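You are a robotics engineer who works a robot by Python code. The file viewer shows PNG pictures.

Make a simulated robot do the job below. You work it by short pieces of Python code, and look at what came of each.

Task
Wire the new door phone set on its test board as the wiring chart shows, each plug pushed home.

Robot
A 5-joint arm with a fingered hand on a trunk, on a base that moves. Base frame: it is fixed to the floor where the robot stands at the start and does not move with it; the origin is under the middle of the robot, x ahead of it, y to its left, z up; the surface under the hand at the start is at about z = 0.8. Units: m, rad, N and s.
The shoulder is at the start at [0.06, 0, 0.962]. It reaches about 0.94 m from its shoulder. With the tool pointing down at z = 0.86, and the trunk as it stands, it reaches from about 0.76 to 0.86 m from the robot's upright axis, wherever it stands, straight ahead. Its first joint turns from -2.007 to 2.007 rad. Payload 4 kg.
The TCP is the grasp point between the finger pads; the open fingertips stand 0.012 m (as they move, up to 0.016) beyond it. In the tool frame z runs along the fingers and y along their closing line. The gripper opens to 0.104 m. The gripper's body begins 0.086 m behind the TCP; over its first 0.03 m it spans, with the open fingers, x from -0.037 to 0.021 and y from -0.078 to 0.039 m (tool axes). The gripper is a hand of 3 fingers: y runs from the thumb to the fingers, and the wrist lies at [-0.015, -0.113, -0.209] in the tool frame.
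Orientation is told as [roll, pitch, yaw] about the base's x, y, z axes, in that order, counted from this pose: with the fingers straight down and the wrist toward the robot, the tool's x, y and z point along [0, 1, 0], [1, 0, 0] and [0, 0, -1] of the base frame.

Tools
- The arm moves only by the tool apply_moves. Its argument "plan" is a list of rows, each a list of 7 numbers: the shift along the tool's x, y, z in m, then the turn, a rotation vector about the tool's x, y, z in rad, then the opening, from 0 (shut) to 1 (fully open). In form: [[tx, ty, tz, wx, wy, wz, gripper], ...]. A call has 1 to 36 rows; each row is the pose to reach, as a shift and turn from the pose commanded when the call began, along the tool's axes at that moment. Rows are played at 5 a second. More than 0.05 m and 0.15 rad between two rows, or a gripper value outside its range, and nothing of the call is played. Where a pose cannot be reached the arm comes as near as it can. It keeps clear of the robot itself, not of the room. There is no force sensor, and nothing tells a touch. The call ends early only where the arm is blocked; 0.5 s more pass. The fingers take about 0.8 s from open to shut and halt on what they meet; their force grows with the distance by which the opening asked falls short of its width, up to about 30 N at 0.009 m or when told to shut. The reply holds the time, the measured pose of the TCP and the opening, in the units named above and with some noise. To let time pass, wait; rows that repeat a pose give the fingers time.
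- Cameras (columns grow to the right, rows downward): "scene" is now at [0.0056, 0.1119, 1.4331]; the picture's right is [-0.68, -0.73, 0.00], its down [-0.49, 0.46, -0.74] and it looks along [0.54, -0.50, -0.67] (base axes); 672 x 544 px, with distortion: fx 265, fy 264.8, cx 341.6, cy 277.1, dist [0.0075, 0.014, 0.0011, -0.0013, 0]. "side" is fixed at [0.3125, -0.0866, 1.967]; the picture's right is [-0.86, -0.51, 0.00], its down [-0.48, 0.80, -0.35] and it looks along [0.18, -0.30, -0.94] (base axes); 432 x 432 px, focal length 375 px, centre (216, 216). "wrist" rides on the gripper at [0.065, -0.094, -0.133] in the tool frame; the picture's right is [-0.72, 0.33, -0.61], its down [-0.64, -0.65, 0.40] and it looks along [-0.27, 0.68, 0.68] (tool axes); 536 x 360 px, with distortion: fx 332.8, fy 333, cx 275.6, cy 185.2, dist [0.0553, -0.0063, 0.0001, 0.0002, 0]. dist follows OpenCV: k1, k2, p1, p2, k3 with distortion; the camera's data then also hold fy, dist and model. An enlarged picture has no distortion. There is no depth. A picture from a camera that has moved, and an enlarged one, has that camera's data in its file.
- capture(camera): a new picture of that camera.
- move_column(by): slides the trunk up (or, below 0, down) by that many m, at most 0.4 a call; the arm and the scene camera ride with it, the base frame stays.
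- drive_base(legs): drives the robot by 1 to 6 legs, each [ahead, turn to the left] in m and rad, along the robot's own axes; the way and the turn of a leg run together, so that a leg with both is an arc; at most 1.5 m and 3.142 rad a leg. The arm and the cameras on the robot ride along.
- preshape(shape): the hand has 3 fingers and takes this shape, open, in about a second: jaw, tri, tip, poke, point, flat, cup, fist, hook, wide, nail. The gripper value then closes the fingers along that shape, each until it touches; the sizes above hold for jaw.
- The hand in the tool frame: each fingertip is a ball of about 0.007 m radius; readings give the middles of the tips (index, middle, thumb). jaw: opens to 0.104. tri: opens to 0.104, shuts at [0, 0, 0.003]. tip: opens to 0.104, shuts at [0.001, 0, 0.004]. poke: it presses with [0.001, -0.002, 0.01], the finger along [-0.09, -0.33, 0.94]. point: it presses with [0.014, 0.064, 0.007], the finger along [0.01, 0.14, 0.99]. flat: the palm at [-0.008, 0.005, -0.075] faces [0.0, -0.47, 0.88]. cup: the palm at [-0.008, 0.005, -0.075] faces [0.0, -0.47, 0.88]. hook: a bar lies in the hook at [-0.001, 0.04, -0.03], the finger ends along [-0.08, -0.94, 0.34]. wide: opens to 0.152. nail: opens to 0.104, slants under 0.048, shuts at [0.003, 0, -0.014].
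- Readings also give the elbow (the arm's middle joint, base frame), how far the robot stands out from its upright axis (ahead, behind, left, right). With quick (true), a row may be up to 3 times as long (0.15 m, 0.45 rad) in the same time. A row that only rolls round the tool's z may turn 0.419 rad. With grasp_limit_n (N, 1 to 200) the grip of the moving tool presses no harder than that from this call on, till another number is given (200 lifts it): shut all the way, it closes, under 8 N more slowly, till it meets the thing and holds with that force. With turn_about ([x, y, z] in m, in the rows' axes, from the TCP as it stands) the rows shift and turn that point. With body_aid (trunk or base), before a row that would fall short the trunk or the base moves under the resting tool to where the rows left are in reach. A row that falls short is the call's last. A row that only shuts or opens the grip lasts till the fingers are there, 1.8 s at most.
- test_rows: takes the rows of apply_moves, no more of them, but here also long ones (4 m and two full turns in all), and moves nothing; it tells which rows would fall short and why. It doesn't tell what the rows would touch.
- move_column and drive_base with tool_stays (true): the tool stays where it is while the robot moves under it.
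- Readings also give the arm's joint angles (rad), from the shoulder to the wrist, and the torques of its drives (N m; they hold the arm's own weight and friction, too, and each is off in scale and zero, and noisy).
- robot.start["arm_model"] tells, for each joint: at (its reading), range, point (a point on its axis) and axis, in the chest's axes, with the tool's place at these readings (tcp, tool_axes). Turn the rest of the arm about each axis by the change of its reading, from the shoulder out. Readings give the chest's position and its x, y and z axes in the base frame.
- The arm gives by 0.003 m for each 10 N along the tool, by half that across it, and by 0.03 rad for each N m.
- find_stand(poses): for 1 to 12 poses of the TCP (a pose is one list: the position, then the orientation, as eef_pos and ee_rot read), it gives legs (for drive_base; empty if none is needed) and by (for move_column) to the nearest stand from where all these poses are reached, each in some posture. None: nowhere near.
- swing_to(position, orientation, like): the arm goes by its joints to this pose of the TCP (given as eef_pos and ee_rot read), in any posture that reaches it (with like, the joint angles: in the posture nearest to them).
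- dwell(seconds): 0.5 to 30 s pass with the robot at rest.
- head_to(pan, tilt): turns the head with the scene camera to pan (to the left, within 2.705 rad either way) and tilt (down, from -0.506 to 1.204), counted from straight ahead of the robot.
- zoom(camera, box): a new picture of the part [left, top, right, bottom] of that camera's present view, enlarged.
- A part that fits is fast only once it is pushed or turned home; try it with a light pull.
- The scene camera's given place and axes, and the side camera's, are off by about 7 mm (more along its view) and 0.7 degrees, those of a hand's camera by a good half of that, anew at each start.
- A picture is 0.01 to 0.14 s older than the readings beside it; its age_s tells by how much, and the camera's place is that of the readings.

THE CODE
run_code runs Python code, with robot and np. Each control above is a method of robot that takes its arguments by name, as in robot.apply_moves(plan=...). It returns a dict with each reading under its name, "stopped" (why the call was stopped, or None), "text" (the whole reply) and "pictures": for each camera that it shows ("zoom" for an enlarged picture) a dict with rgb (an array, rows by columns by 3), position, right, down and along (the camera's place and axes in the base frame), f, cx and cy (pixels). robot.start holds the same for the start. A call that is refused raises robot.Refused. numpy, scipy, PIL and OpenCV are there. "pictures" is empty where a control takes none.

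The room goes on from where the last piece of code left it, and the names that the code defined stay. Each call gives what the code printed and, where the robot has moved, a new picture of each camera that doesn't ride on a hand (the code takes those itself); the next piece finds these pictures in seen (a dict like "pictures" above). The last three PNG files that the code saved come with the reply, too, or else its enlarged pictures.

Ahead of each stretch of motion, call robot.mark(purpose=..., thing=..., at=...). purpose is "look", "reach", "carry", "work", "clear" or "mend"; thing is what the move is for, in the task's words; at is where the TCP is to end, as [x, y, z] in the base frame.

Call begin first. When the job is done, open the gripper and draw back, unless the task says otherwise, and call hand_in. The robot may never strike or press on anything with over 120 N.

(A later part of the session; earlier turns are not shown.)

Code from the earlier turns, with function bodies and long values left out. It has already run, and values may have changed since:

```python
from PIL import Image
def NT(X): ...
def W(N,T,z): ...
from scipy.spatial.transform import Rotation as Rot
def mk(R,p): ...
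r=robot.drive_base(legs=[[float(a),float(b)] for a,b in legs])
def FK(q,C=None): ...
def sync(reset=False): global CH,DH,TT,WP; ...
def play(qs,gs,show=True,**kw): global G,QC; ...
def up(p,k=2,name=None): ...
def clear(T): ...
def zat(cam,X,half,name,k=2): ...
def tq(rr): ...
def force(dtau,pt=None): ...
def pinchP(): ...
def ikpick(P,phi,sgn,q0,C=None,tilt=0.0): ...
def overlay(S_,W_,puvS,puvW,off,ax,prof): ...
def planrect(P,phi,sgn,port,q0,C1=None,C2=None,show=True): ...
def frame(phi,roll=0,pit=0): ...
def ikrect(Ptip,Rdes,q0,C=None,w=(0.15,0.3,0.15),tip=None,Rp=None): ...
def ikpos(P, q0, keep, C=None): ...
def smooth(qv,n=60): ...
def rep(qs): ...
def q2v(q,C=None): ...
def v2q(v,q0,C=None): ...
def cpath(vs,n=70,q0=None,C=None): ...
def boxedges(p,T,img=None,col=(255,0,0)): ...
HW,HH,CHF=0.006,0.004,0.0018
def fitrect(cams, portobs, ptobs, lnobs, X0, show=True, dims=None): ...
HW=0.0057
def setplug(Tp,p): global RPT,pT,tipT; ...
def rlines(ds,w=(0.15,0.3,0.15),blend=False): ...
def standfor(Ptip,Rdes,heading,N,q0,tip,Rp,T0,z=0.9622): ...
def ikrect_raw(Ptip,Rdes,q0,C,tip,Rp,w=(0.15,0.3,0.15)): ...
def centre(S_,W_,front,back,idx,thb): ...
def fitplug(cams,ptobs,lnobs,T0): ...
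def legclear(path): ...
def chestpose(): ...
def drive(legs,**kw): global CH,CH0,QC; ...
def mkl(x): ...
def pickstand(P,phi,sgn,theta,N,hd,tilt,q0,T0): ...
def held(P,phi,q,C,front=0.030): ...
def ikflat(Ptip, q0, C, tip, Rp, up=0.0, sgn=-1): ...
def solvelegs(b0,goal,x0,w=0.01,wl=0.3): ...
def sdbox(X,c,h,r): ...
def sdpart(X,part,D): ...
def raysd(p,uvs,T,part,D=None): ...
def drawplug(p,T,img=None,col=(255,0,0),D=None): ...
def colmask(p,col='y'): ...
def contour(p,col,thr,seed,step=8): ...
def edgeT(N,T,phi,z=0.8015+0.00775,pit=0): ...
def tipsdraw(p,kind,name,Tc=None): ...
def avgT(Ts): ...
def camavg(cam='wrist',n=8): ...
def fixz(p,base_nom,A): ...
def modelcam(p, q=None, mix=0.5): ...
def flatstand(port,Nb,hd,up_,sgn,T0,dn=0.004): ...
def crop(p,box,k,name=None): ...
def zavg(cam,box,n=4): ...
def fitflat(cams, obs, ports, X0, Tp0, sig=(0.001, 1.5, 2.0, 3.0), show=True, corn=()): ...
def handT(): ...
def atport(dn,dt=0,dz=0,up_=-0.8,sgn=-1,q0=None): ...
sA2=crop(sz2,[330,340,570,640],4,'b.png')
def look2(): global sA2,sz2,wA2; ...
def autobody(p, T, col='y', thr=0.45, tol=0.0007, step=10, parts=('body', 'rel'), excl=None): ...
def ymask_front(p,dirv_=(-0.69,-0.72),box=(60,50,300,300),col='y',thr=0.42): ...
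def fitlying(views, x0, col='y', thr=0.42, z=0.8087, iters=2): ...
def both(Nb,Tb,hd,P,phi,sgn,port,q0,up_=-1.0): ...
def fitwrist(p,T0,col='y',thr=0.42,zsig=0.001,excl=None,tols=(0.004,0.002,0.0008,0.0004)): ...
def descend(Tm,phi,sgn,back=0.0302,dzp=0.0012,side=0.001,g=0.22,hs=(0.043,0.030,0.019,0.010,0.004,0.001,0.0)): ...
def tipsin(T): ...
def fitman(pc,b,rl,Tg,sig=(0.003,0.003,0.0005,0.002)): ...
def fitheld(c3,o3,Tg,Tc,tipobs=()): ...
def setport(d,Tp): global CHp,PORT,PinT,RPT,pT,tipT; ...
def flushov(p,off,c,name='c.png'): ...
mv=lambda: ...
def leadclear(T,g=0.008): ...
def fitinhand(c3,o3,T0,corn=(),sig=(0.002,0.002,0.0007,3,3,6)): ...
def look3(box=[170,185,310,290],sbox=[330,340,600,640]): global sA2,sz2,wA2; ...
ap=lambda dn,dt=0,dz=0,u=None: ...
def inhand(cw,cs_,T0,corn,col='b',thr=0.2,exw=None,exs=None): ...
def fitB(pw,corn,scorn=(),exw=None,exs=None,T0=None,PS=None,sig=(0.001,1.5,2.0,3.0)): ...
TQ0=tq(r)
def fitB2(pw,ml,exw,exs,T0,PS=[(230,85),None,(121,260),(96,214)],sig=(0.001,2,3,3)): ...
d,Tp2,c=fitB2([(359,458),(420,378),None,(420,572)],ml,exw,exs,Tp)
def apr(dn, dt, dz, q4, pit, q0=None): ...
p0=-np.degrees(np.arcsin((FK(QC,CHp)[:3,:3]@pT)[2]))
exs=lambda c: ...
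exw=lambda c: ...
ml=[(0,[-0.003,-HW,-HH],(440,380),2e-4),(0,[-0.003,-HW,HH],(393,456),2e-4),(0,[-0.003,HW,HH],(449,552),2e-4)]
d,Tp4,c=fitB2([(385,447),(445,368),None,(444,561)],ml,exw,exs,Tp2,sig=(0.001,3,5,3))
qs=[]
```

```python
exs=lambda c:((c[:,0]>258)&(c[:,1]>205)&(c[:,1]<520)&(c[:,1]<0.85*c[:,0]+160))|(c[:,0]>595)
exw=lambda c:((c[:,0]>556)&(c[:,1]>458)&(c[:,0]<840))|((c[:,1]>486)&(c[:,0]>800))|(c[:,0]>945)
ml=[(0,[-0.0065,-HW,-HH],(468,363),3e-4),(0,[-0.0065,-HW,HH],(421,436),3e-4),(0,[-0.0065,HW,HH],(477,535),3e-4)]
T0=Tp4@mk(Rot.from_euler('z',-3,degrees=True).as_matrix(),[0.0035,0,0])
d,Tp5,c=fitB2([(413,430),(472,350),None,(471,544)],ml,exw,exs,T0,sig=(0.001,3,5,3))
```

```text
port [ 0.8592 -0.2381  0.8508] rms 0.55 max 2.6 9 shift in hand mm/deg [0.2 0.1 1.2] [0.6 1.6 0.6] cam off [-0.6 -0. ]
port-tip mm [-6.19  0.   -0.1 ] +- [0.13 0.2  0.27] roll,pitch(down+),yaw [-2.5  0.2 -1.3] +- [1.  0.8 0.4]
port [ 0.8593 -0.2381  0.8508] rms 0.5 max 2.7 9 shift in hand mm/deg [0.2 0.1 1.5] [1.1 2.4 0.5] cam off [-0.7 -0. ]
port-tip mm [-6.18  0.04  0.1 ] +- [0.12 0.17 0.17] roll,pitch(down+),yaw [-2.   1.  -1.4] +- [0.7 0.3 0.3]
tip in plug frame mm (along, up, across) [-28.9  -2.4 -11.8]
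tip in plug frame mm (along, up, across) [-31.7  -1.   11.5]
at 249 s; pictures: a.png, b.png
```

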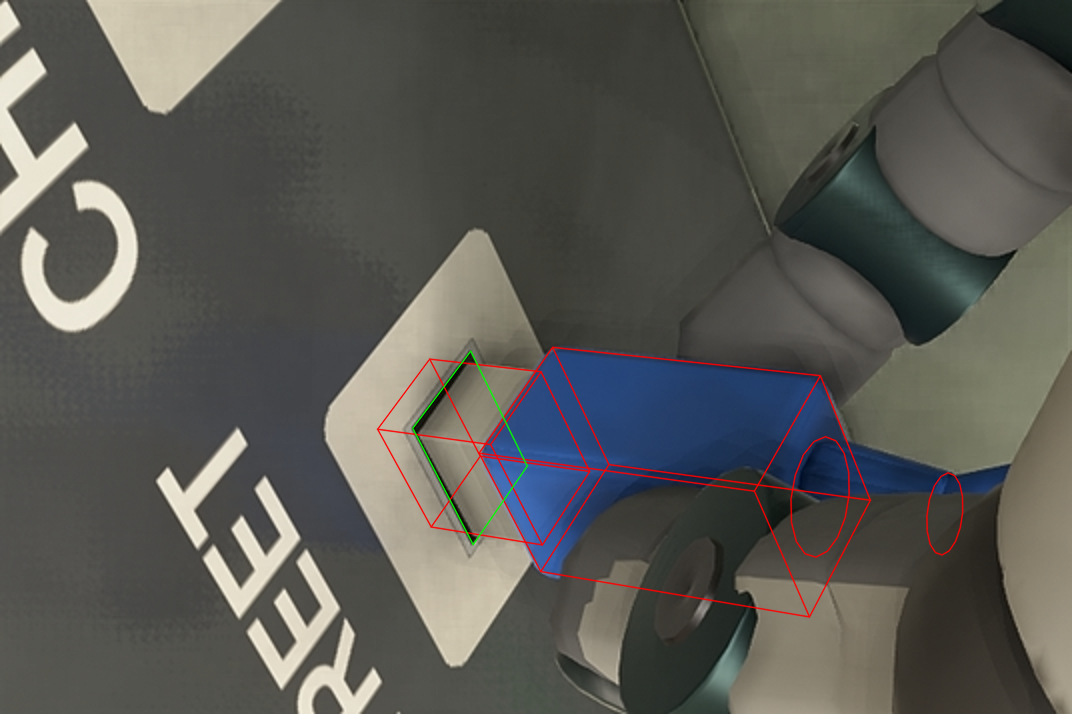

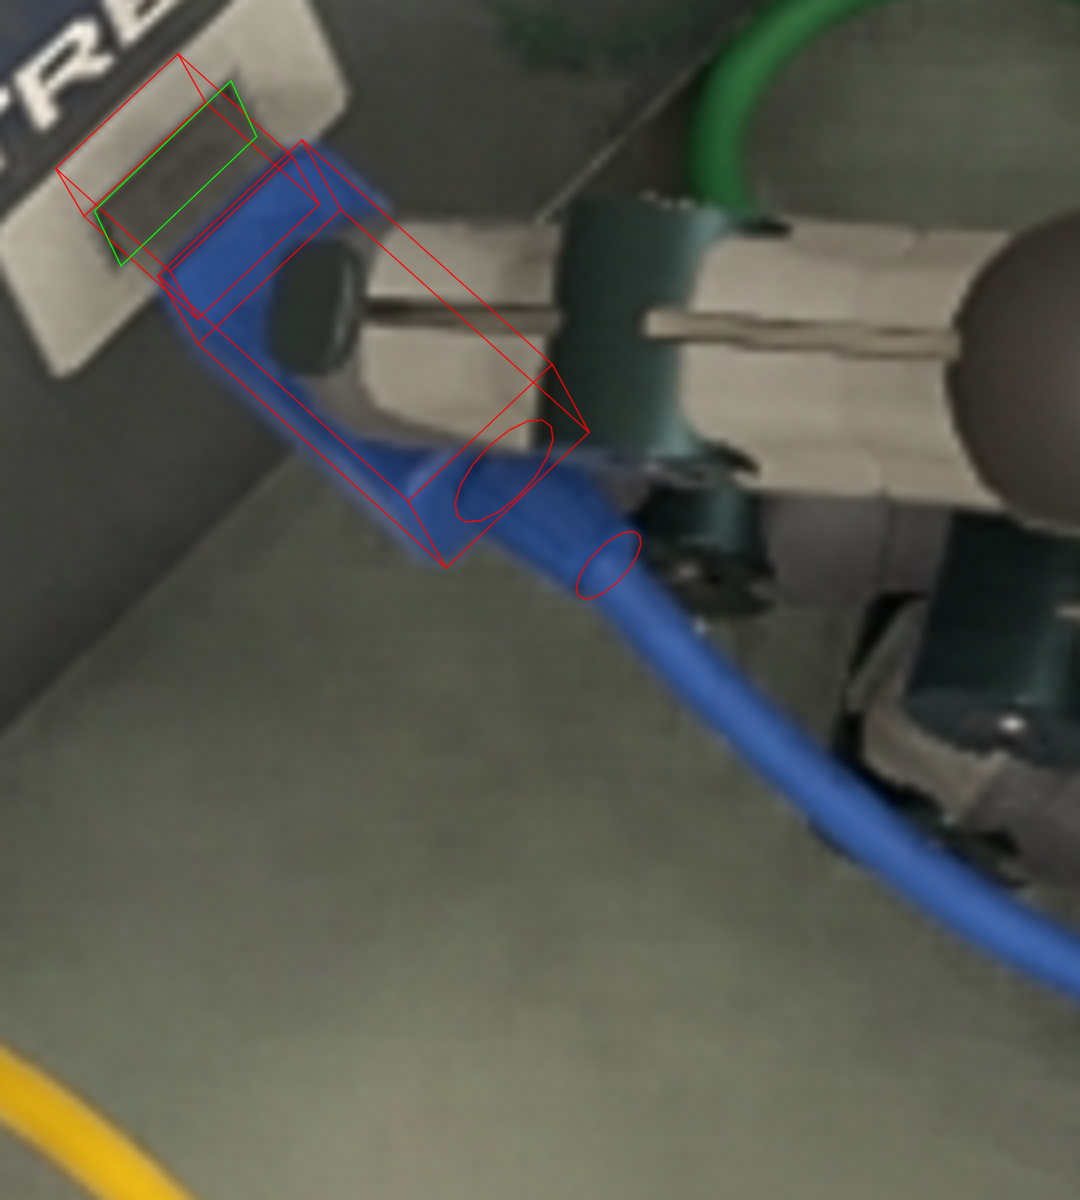

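```python
qs=[apr(dn,0.0015,0.0039,2.995,p0)[0] for dn in (0.0105,0.0125,0.0145,0.0165,0.018)]
print(clear(FK(qs[-1])))
play(qs,0,grasp_limit_n=12);print(sync(),NT(force(tq(r)-TQ0)))
look3()
```

```text
(np.float64(0.0066), 5, np.float64(0.0085), 0)
t 250.2 stopped None NT [ 0.8341 -0.2424  0.8503] w 0.0093 tips [[0.0004, 0.0118, 0.0038], [-0.0083, -0.0014, -0.0592], [-0.0002, -0.011, 0.0018]] q [1.34  0.956 1.206 0.051 2.988] tq [  2.78 -22.14 -10.44  -2.56  -0.28] chest z 0.9626 
 q err [-0.0028 -0.0087  0.0224 -0.0083 -0.007 ]
([[-0.0051, 0.0032, 0.0005], [-0.0071, 0.0017, -0.0006]], array([-0.0035,  0.0011,  0.0068])) [-12.3339  -3.4165  -1.7311]
at 250 s; pictures: scene, side, a.png, b.png
```

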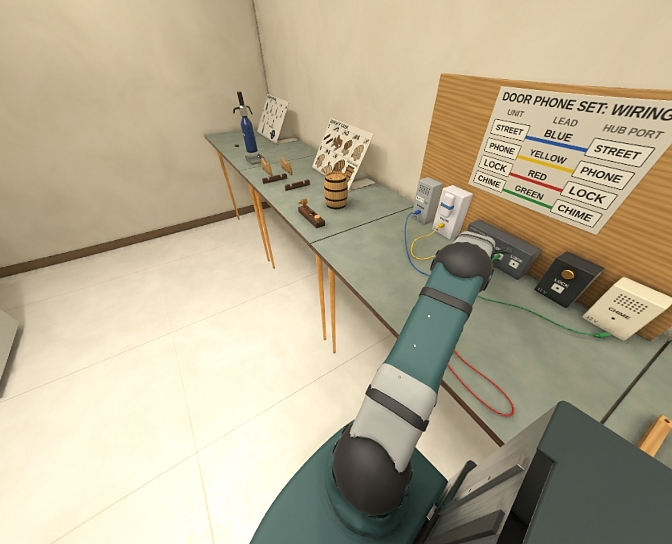

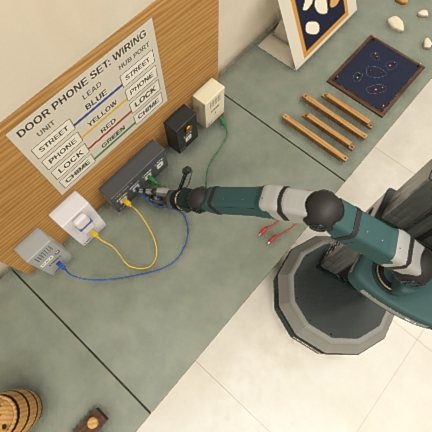

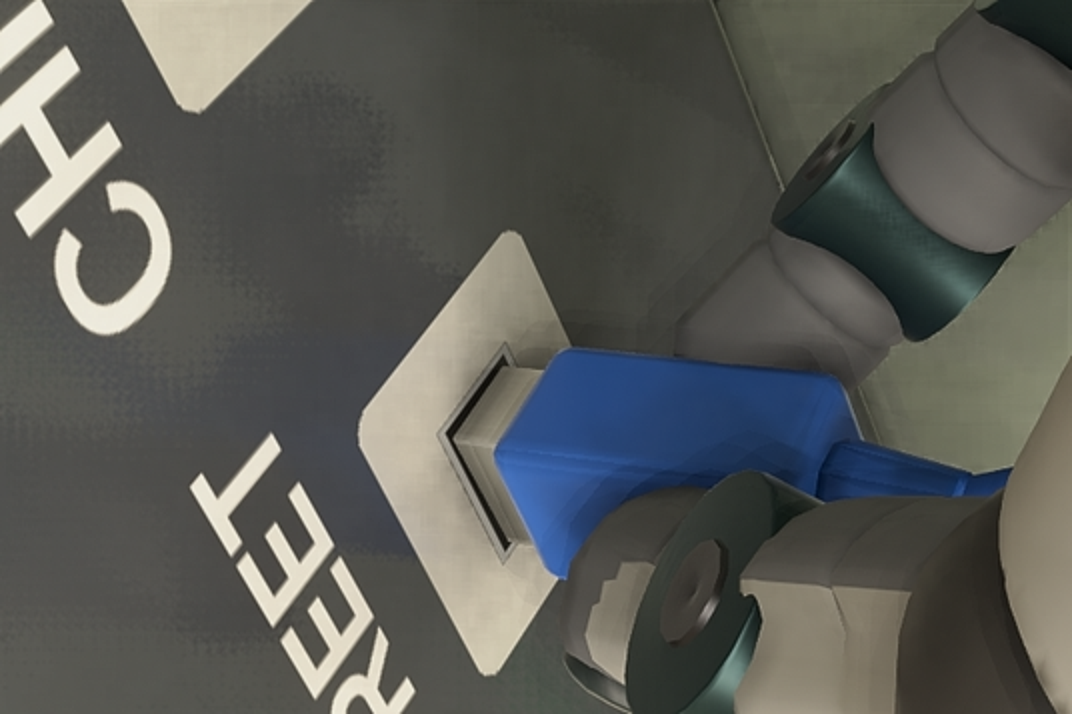

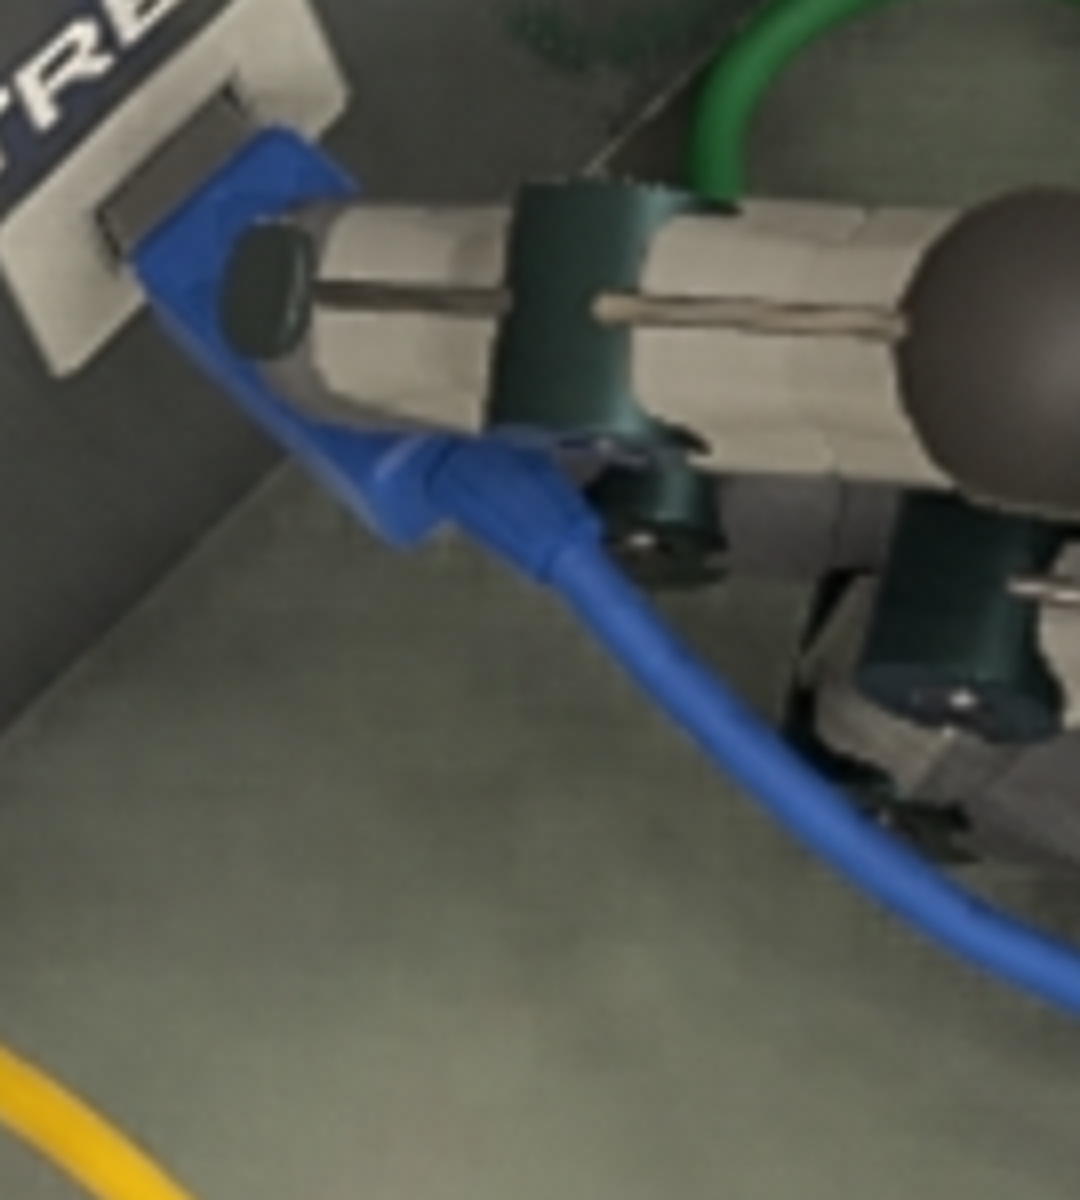

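```python
exs=lambda c:((c[:,0]>210)&(c[:,1]>185)&(c[:,1]<500)&(c[:,1]<0.85*c[:,0]+185))|(c[:,0]>555)
exw=lambda c:((c[:,0]>560)&(c[:,1]>462)&(c[:,0]<840))|((c[:,1]>490)&(c[:,0]>800))|(c[:,0]>965)
ml=[(0,[-0.009,-HW,-HH],(501,367),3e-4),(0,[-0.009,-HW,HH],(454,441),3e-4),(0,[-0.009,HW,HH],(512,542),3e-4)]
T0=Tp5@mk(np.eye(3),[0.0025,0,0])
d,Tp6,c=fitB2([(446,434),(505,354),None,(505,551)],ml,exw,exs,T0,sig=(0.001,3,5,3))
```

```text
port [ 0.859  -0.2386  0.8517] rms 0.45 max 2.8 9 shift in hand mm/deg [-0.  -0.1  0.3] [-0.  -1.2 -1.1] cam off [-0.3 -0.7]
port-tip mm [-8.86  0.18  0.12] +- [0.12 0.17 0.18] roll,pitch(down+),yaw [-2.  -0.1 -2.4] +- [0.7 0.3 0.3]
port [ 0.859  -0.2386  0.8517] rms 0.45 max 2.8 9 shift in hand mm/deg [-0.  -0.1  0.3] [-0.  -1.2 -1.1] cam off [-0.3 -0.7]
port-tip mm [-8.86  0.18  0.12] +- [0.12 0.17 0.18] roll,pitch(down+),yaw [-2.  -0.1 -2.4] +- [0.7 0.3 0.3]
tip in plug frame mm (along, up, across) [-27.8  -2.2 -11.8]
tip in plug frame mm (along, up, across) [-31.1  -1.1  10.8]
at 250 s; pictures: a.png, b.png
```

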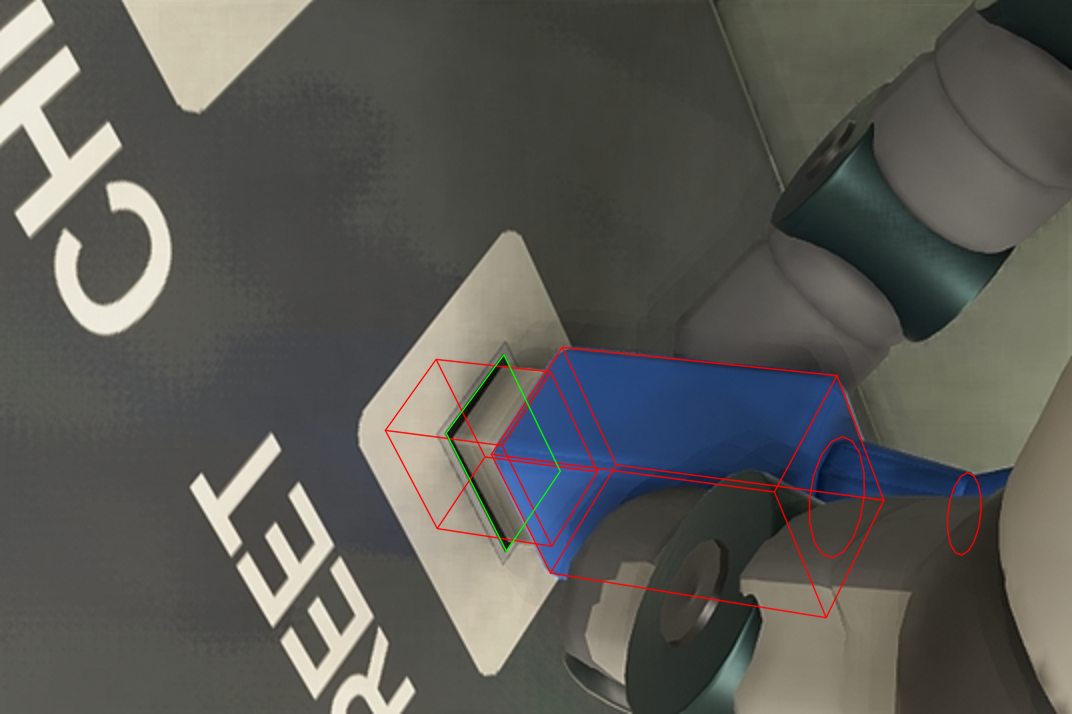

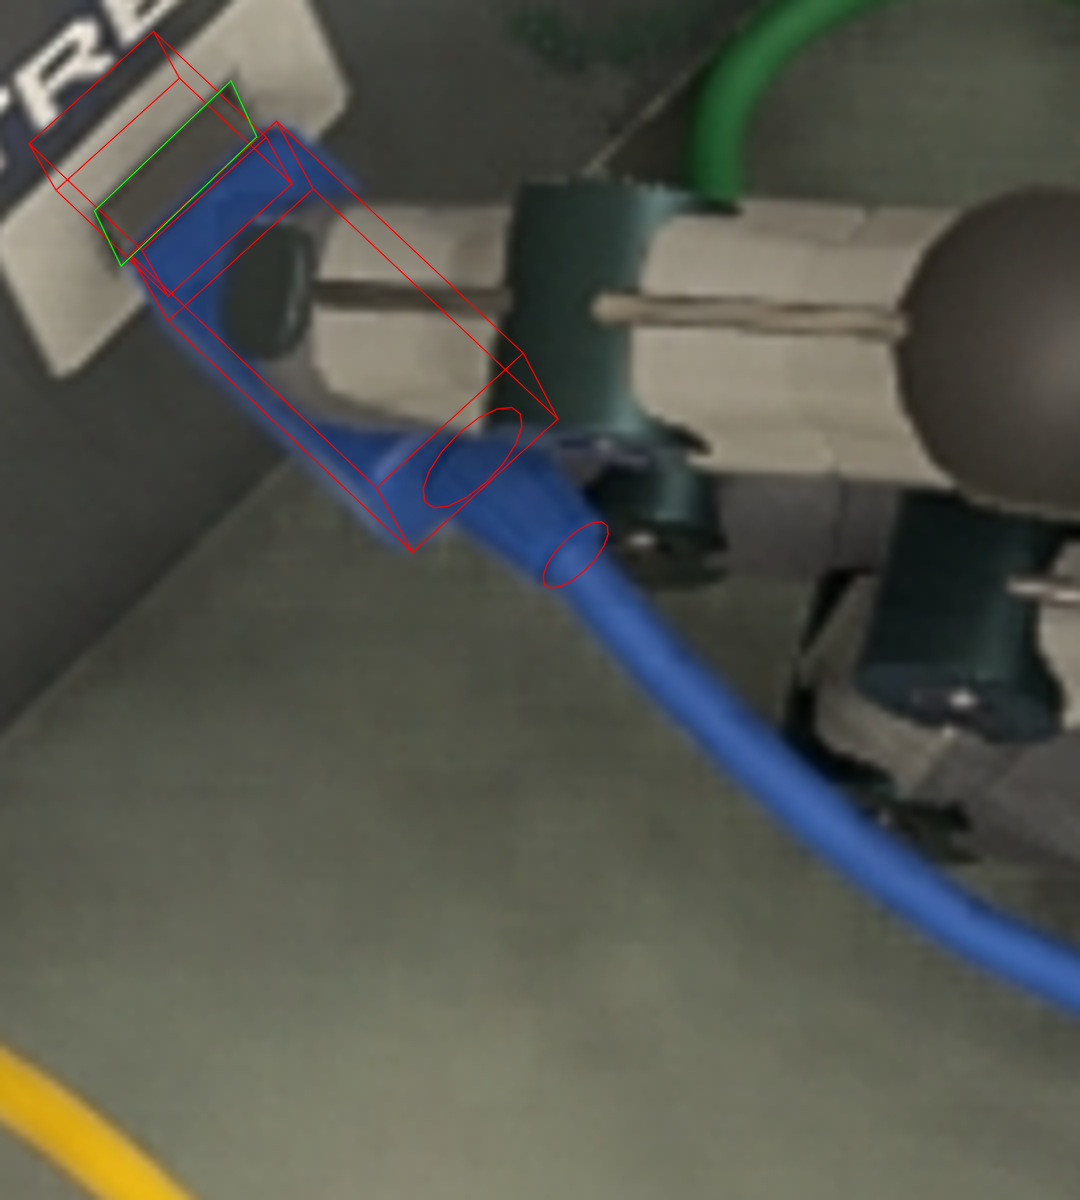

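```python
qs=[apr(dn,dt,0.0039,2.995,p0)[0] for dn,dt in ((0.018,0.0004),(0.0182,-0.0006),(0.019,-0.0009),(0.020,-0.0009),(0.021,-0.0008))]
play(qs,0,grasp_limit_n=13);print(sync(),NT(force(tq(r)-TQ0)))
look3()
```

```text
t 251.5 stopped None NT [ 0.8382 -0.2439  0.851 ] w 0.0077 tips [[0.0014, 0.0106, 0.0041], [-0.0083, -0.0014, -0.0592], [-0.0006, -0.0108, 0.003]] q [1.344 0.962 1.19  0.065 2.993] tq [  4.06 -21.28 -10.85  -2.36  -0.23] chest z 0.9626 
 q err [-0.0026 -0.009   0.0187 -0.0002 -0.002 ]
([[-0.0064, 0.0033, 0.0], [-0.006, 0.0022, 0.0001]], array([-0.0006,  0.0051,  0.0041])) [-15.7448  -3.7383  -0.3042]
at 251 s; pictures: scene, side, a.png, b.png
```

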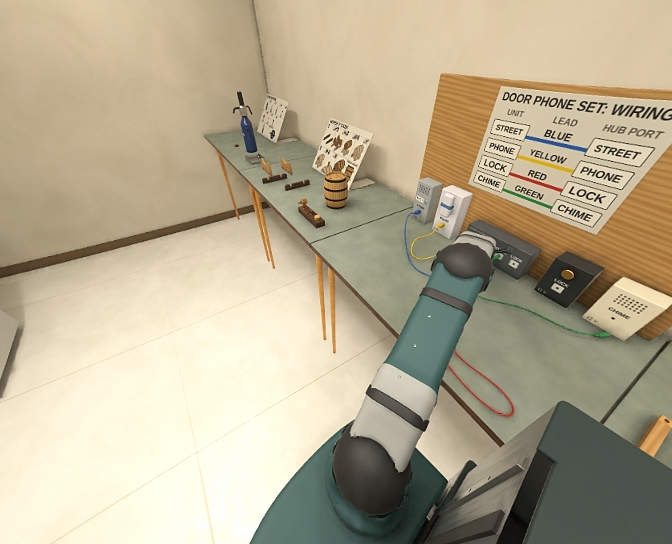

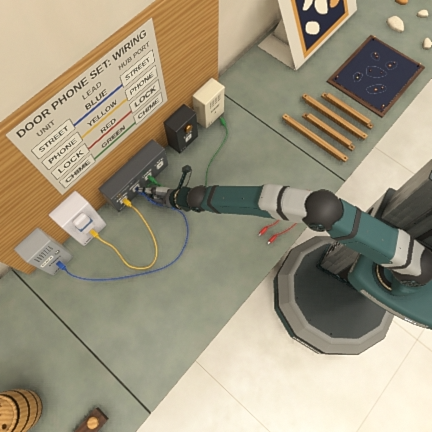

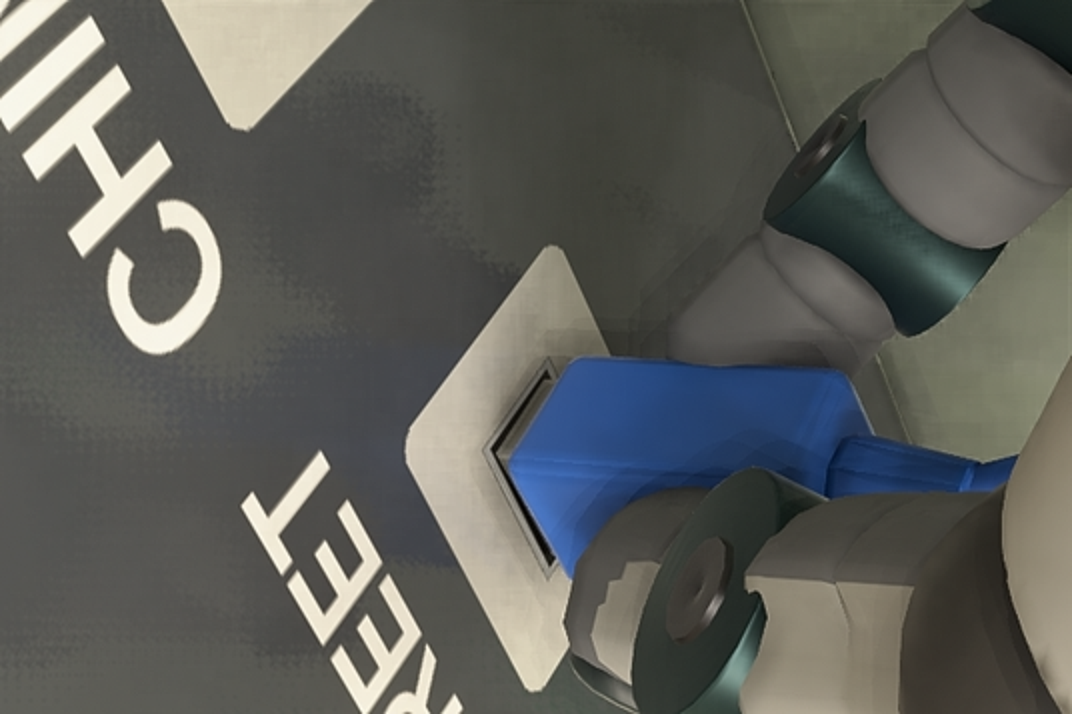

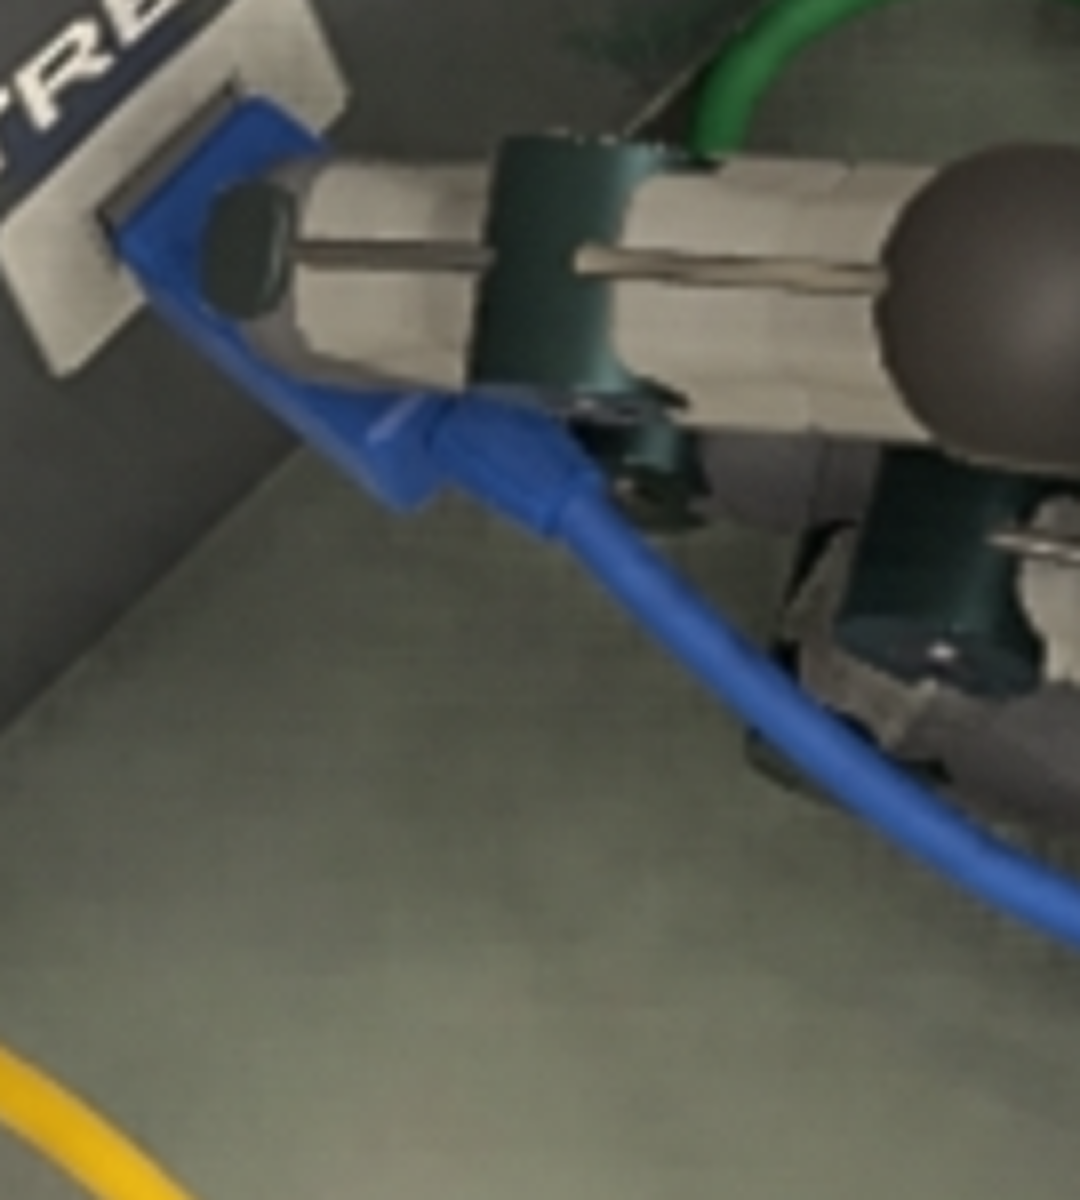

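```python
qs=[apr(dn,dt,0.0039,2.995,p0)[0] for dn,dt in ((0.022,-0.0008),(0.0232,-0.0008),(0.0244,-0.0008),(0.0255,-0.0008))]
play(qs,0,grasp_limit_n=14);print(sync(),NT(force(tq(r)-TQ0)))
look3()
```

```text
t 252.3 stopped None NT [ 0.8404 -0.2437  0.8492] w 0.0077 tips [[0.0015, 0.0114, 0.0044], [-0.0083, -0.0014, -0.0592], [-0.0011, -0.0112, 0.002]] q [1.346 0.972 1.171 0.073 2.99 ] tq [  3.9  -21.12 -11.23  -2.53  -0.17] chest z 0.9626 
 q err [-0.0026 -0.0126  0.0262 -0.0051 -0.005 ]
([[-0.0072, 0.0042, -0.0001], [-0.0082, 0.0027, -0.0017]], array([-0.0033,  0.006 ,  0.0048])) [-17.8276  -5.2696   0.2044]
at 252 s; pictures: scene, side, a.png, b.png
```

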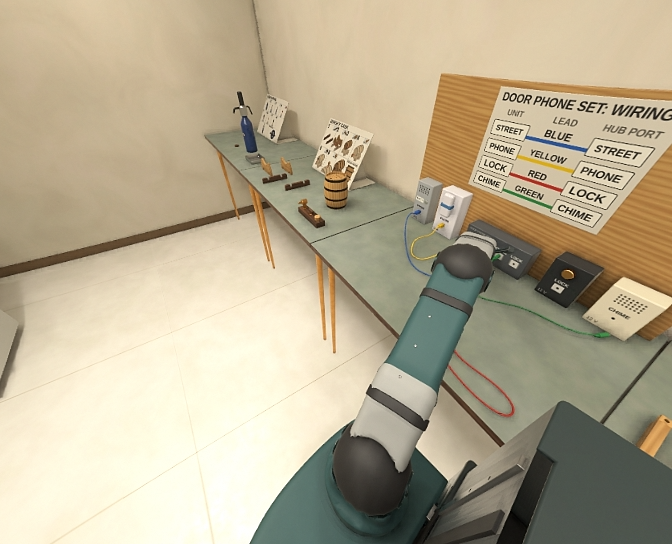

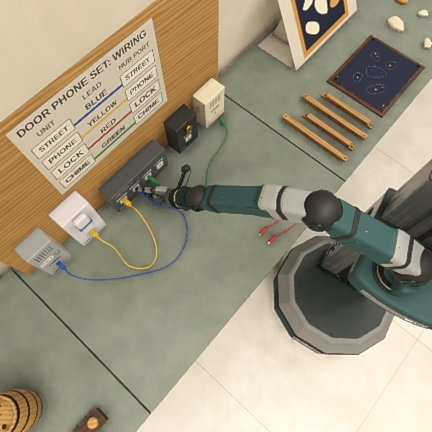

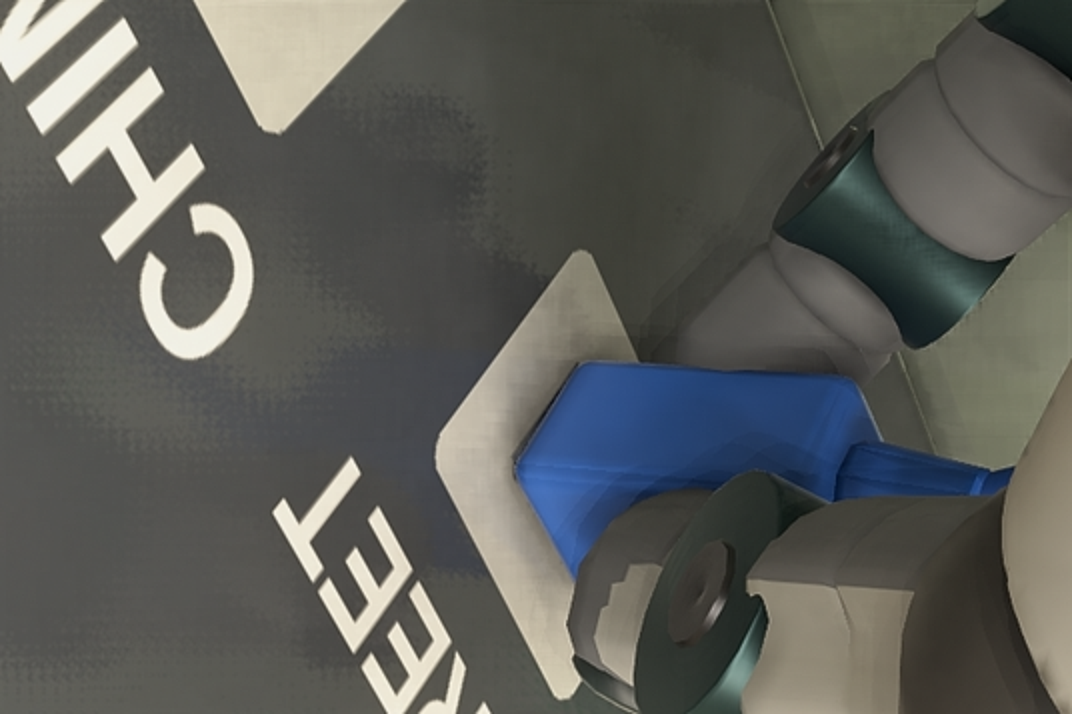

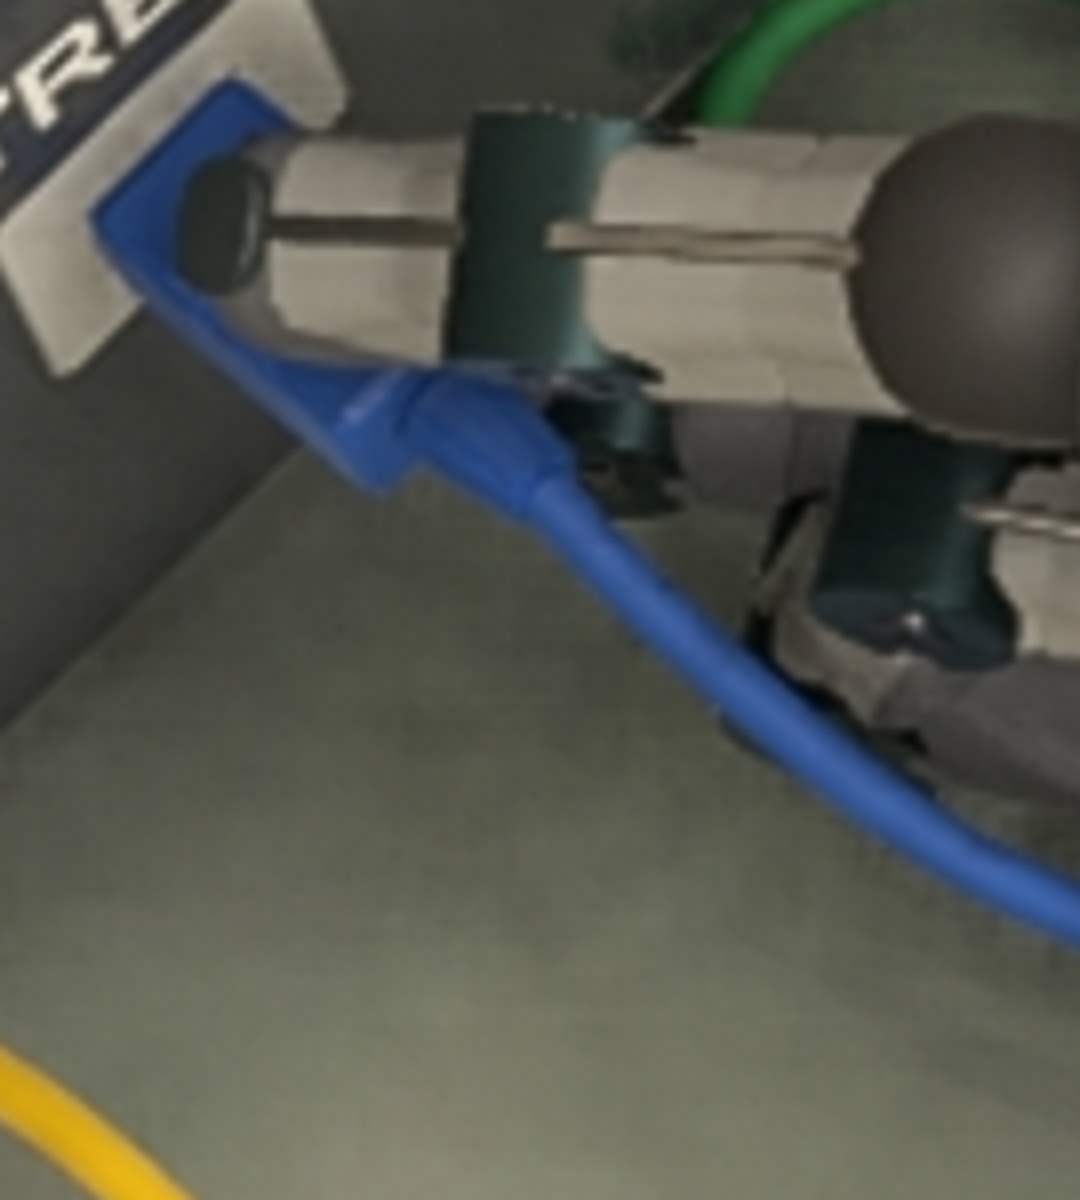

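```python
sprev=sA2['rgb'].copy()
qs=[apr(dn,dt,0.0039,2.995,p0)[0] for dn,dt in ((0.0265,-0.001),(0.0277,-0.0012))]
play(qs,0);print(sync(),NT(force(tq(r)-TQ0)))
look3()
Image.fromarray(np.hstack([sprev[:600,:600],sA2['rgb'][:600,:600]])).save('b.png')
```

```text
t 253.0 stopped None NT [ 0.8426 -0.2432  0.8497] w 0.0077 tips [[0.0015, 0.0114, 0.0044], [-0.0083, -0.0014, -0.0592], [-0.0024, -0.0106, 0.0024]] q [1.347 0.979 1.157 0.08  2.99 ] tq [  5.22 -22.08 -10.72  -2.71  -0.18] chest z 0.9626 
 q err [-0.003  -0.0119  0.0246 -0.0041 -0.005 ]
([[-0.0074, 0.005, 0.0003], [-0.008, 0.0035, -0.0012]], array([-0.0037,  0.0051,  0.0053])) [-15.7197  -2.0757  -1.3612]
at 253 s; pictures: scene, side, a.png, b.png
```

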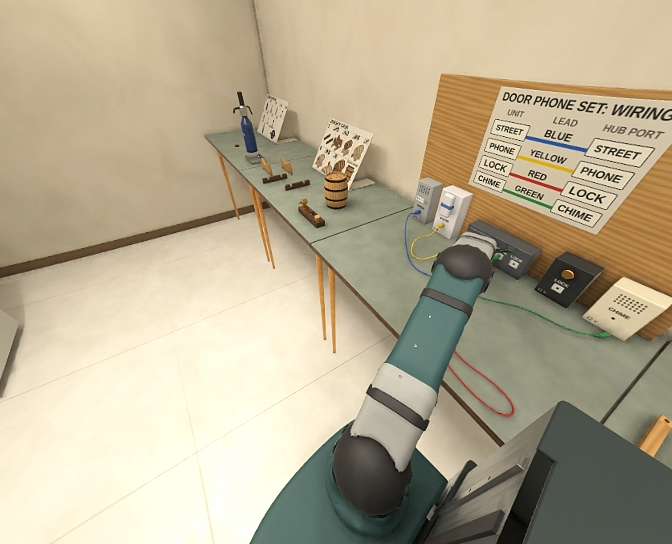

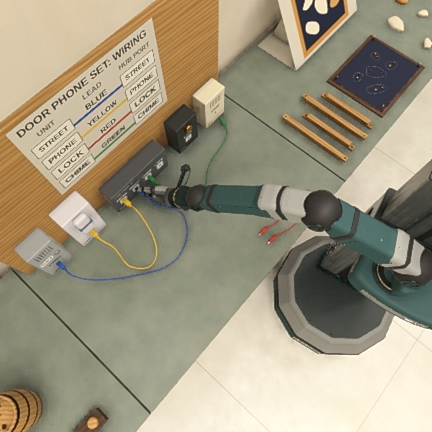

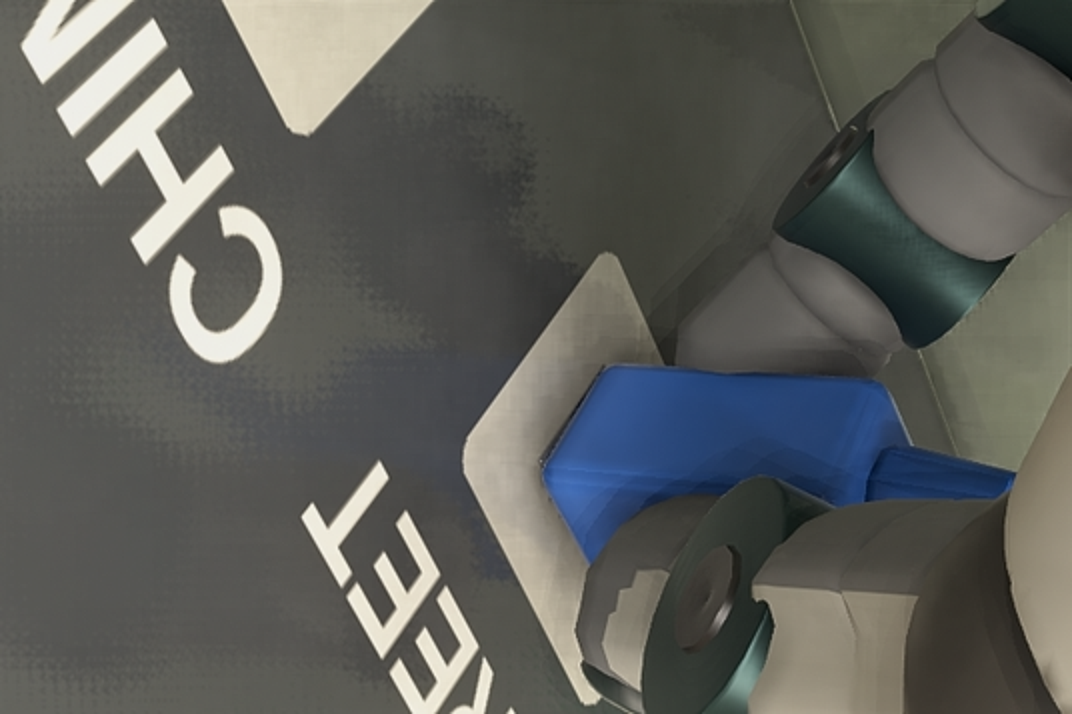

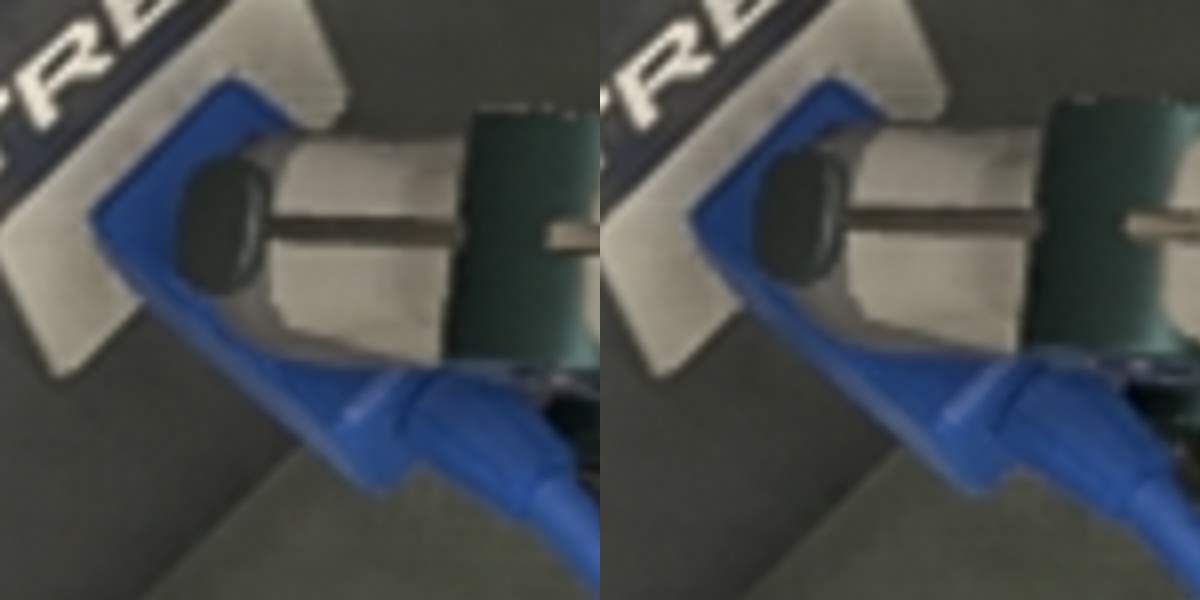

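```python
qs=[apr(dn,dt,0.0037,2.995,p0)[0] for dn,dt in ((0.024,-0.0005),(0.0205,0.0003),(0.018,0.0008),(0.0165,0.001))]
play(qs,0,grasp_limit_n=7);print(sync(),NT(force(tq(r)-TQ0)))
look3()
Image.fromarray(np.hstack([sprev[:600,:600],sA2['rgb'][:600,:600]])).save('b.png')
zs=zat('side',W(0.70,-0.58,0.81),95,'c.png')
```

```text
t 254.3 stopped None NT [ 0.8387 -0.2436  0.851 ] w 0.0081 tips [[0.001, 0.0116, 0.0046], [-0.0082, -0.0017, -0.0578], [-0.0002, -0.0118, 0.0029]] q [1.342 0.963 1.185 0.065 2.993] tq [ -1.98 -21.12  -5.65  -0.89  -0.42] chest z 0.9616 
 q err [-0.0007  0.003  -0.0082  0.0108 -0.002 ]
([[0.0002, 0.0009, 0.002], [-0.0013, -0.0001, 0.0003]], array([-0.0003,  0.0037, -0.    ])) [ 6.9449  2.2302 -3.0517]
at 254 s; pictures: scene, side, a.png, b.png, c.png
```

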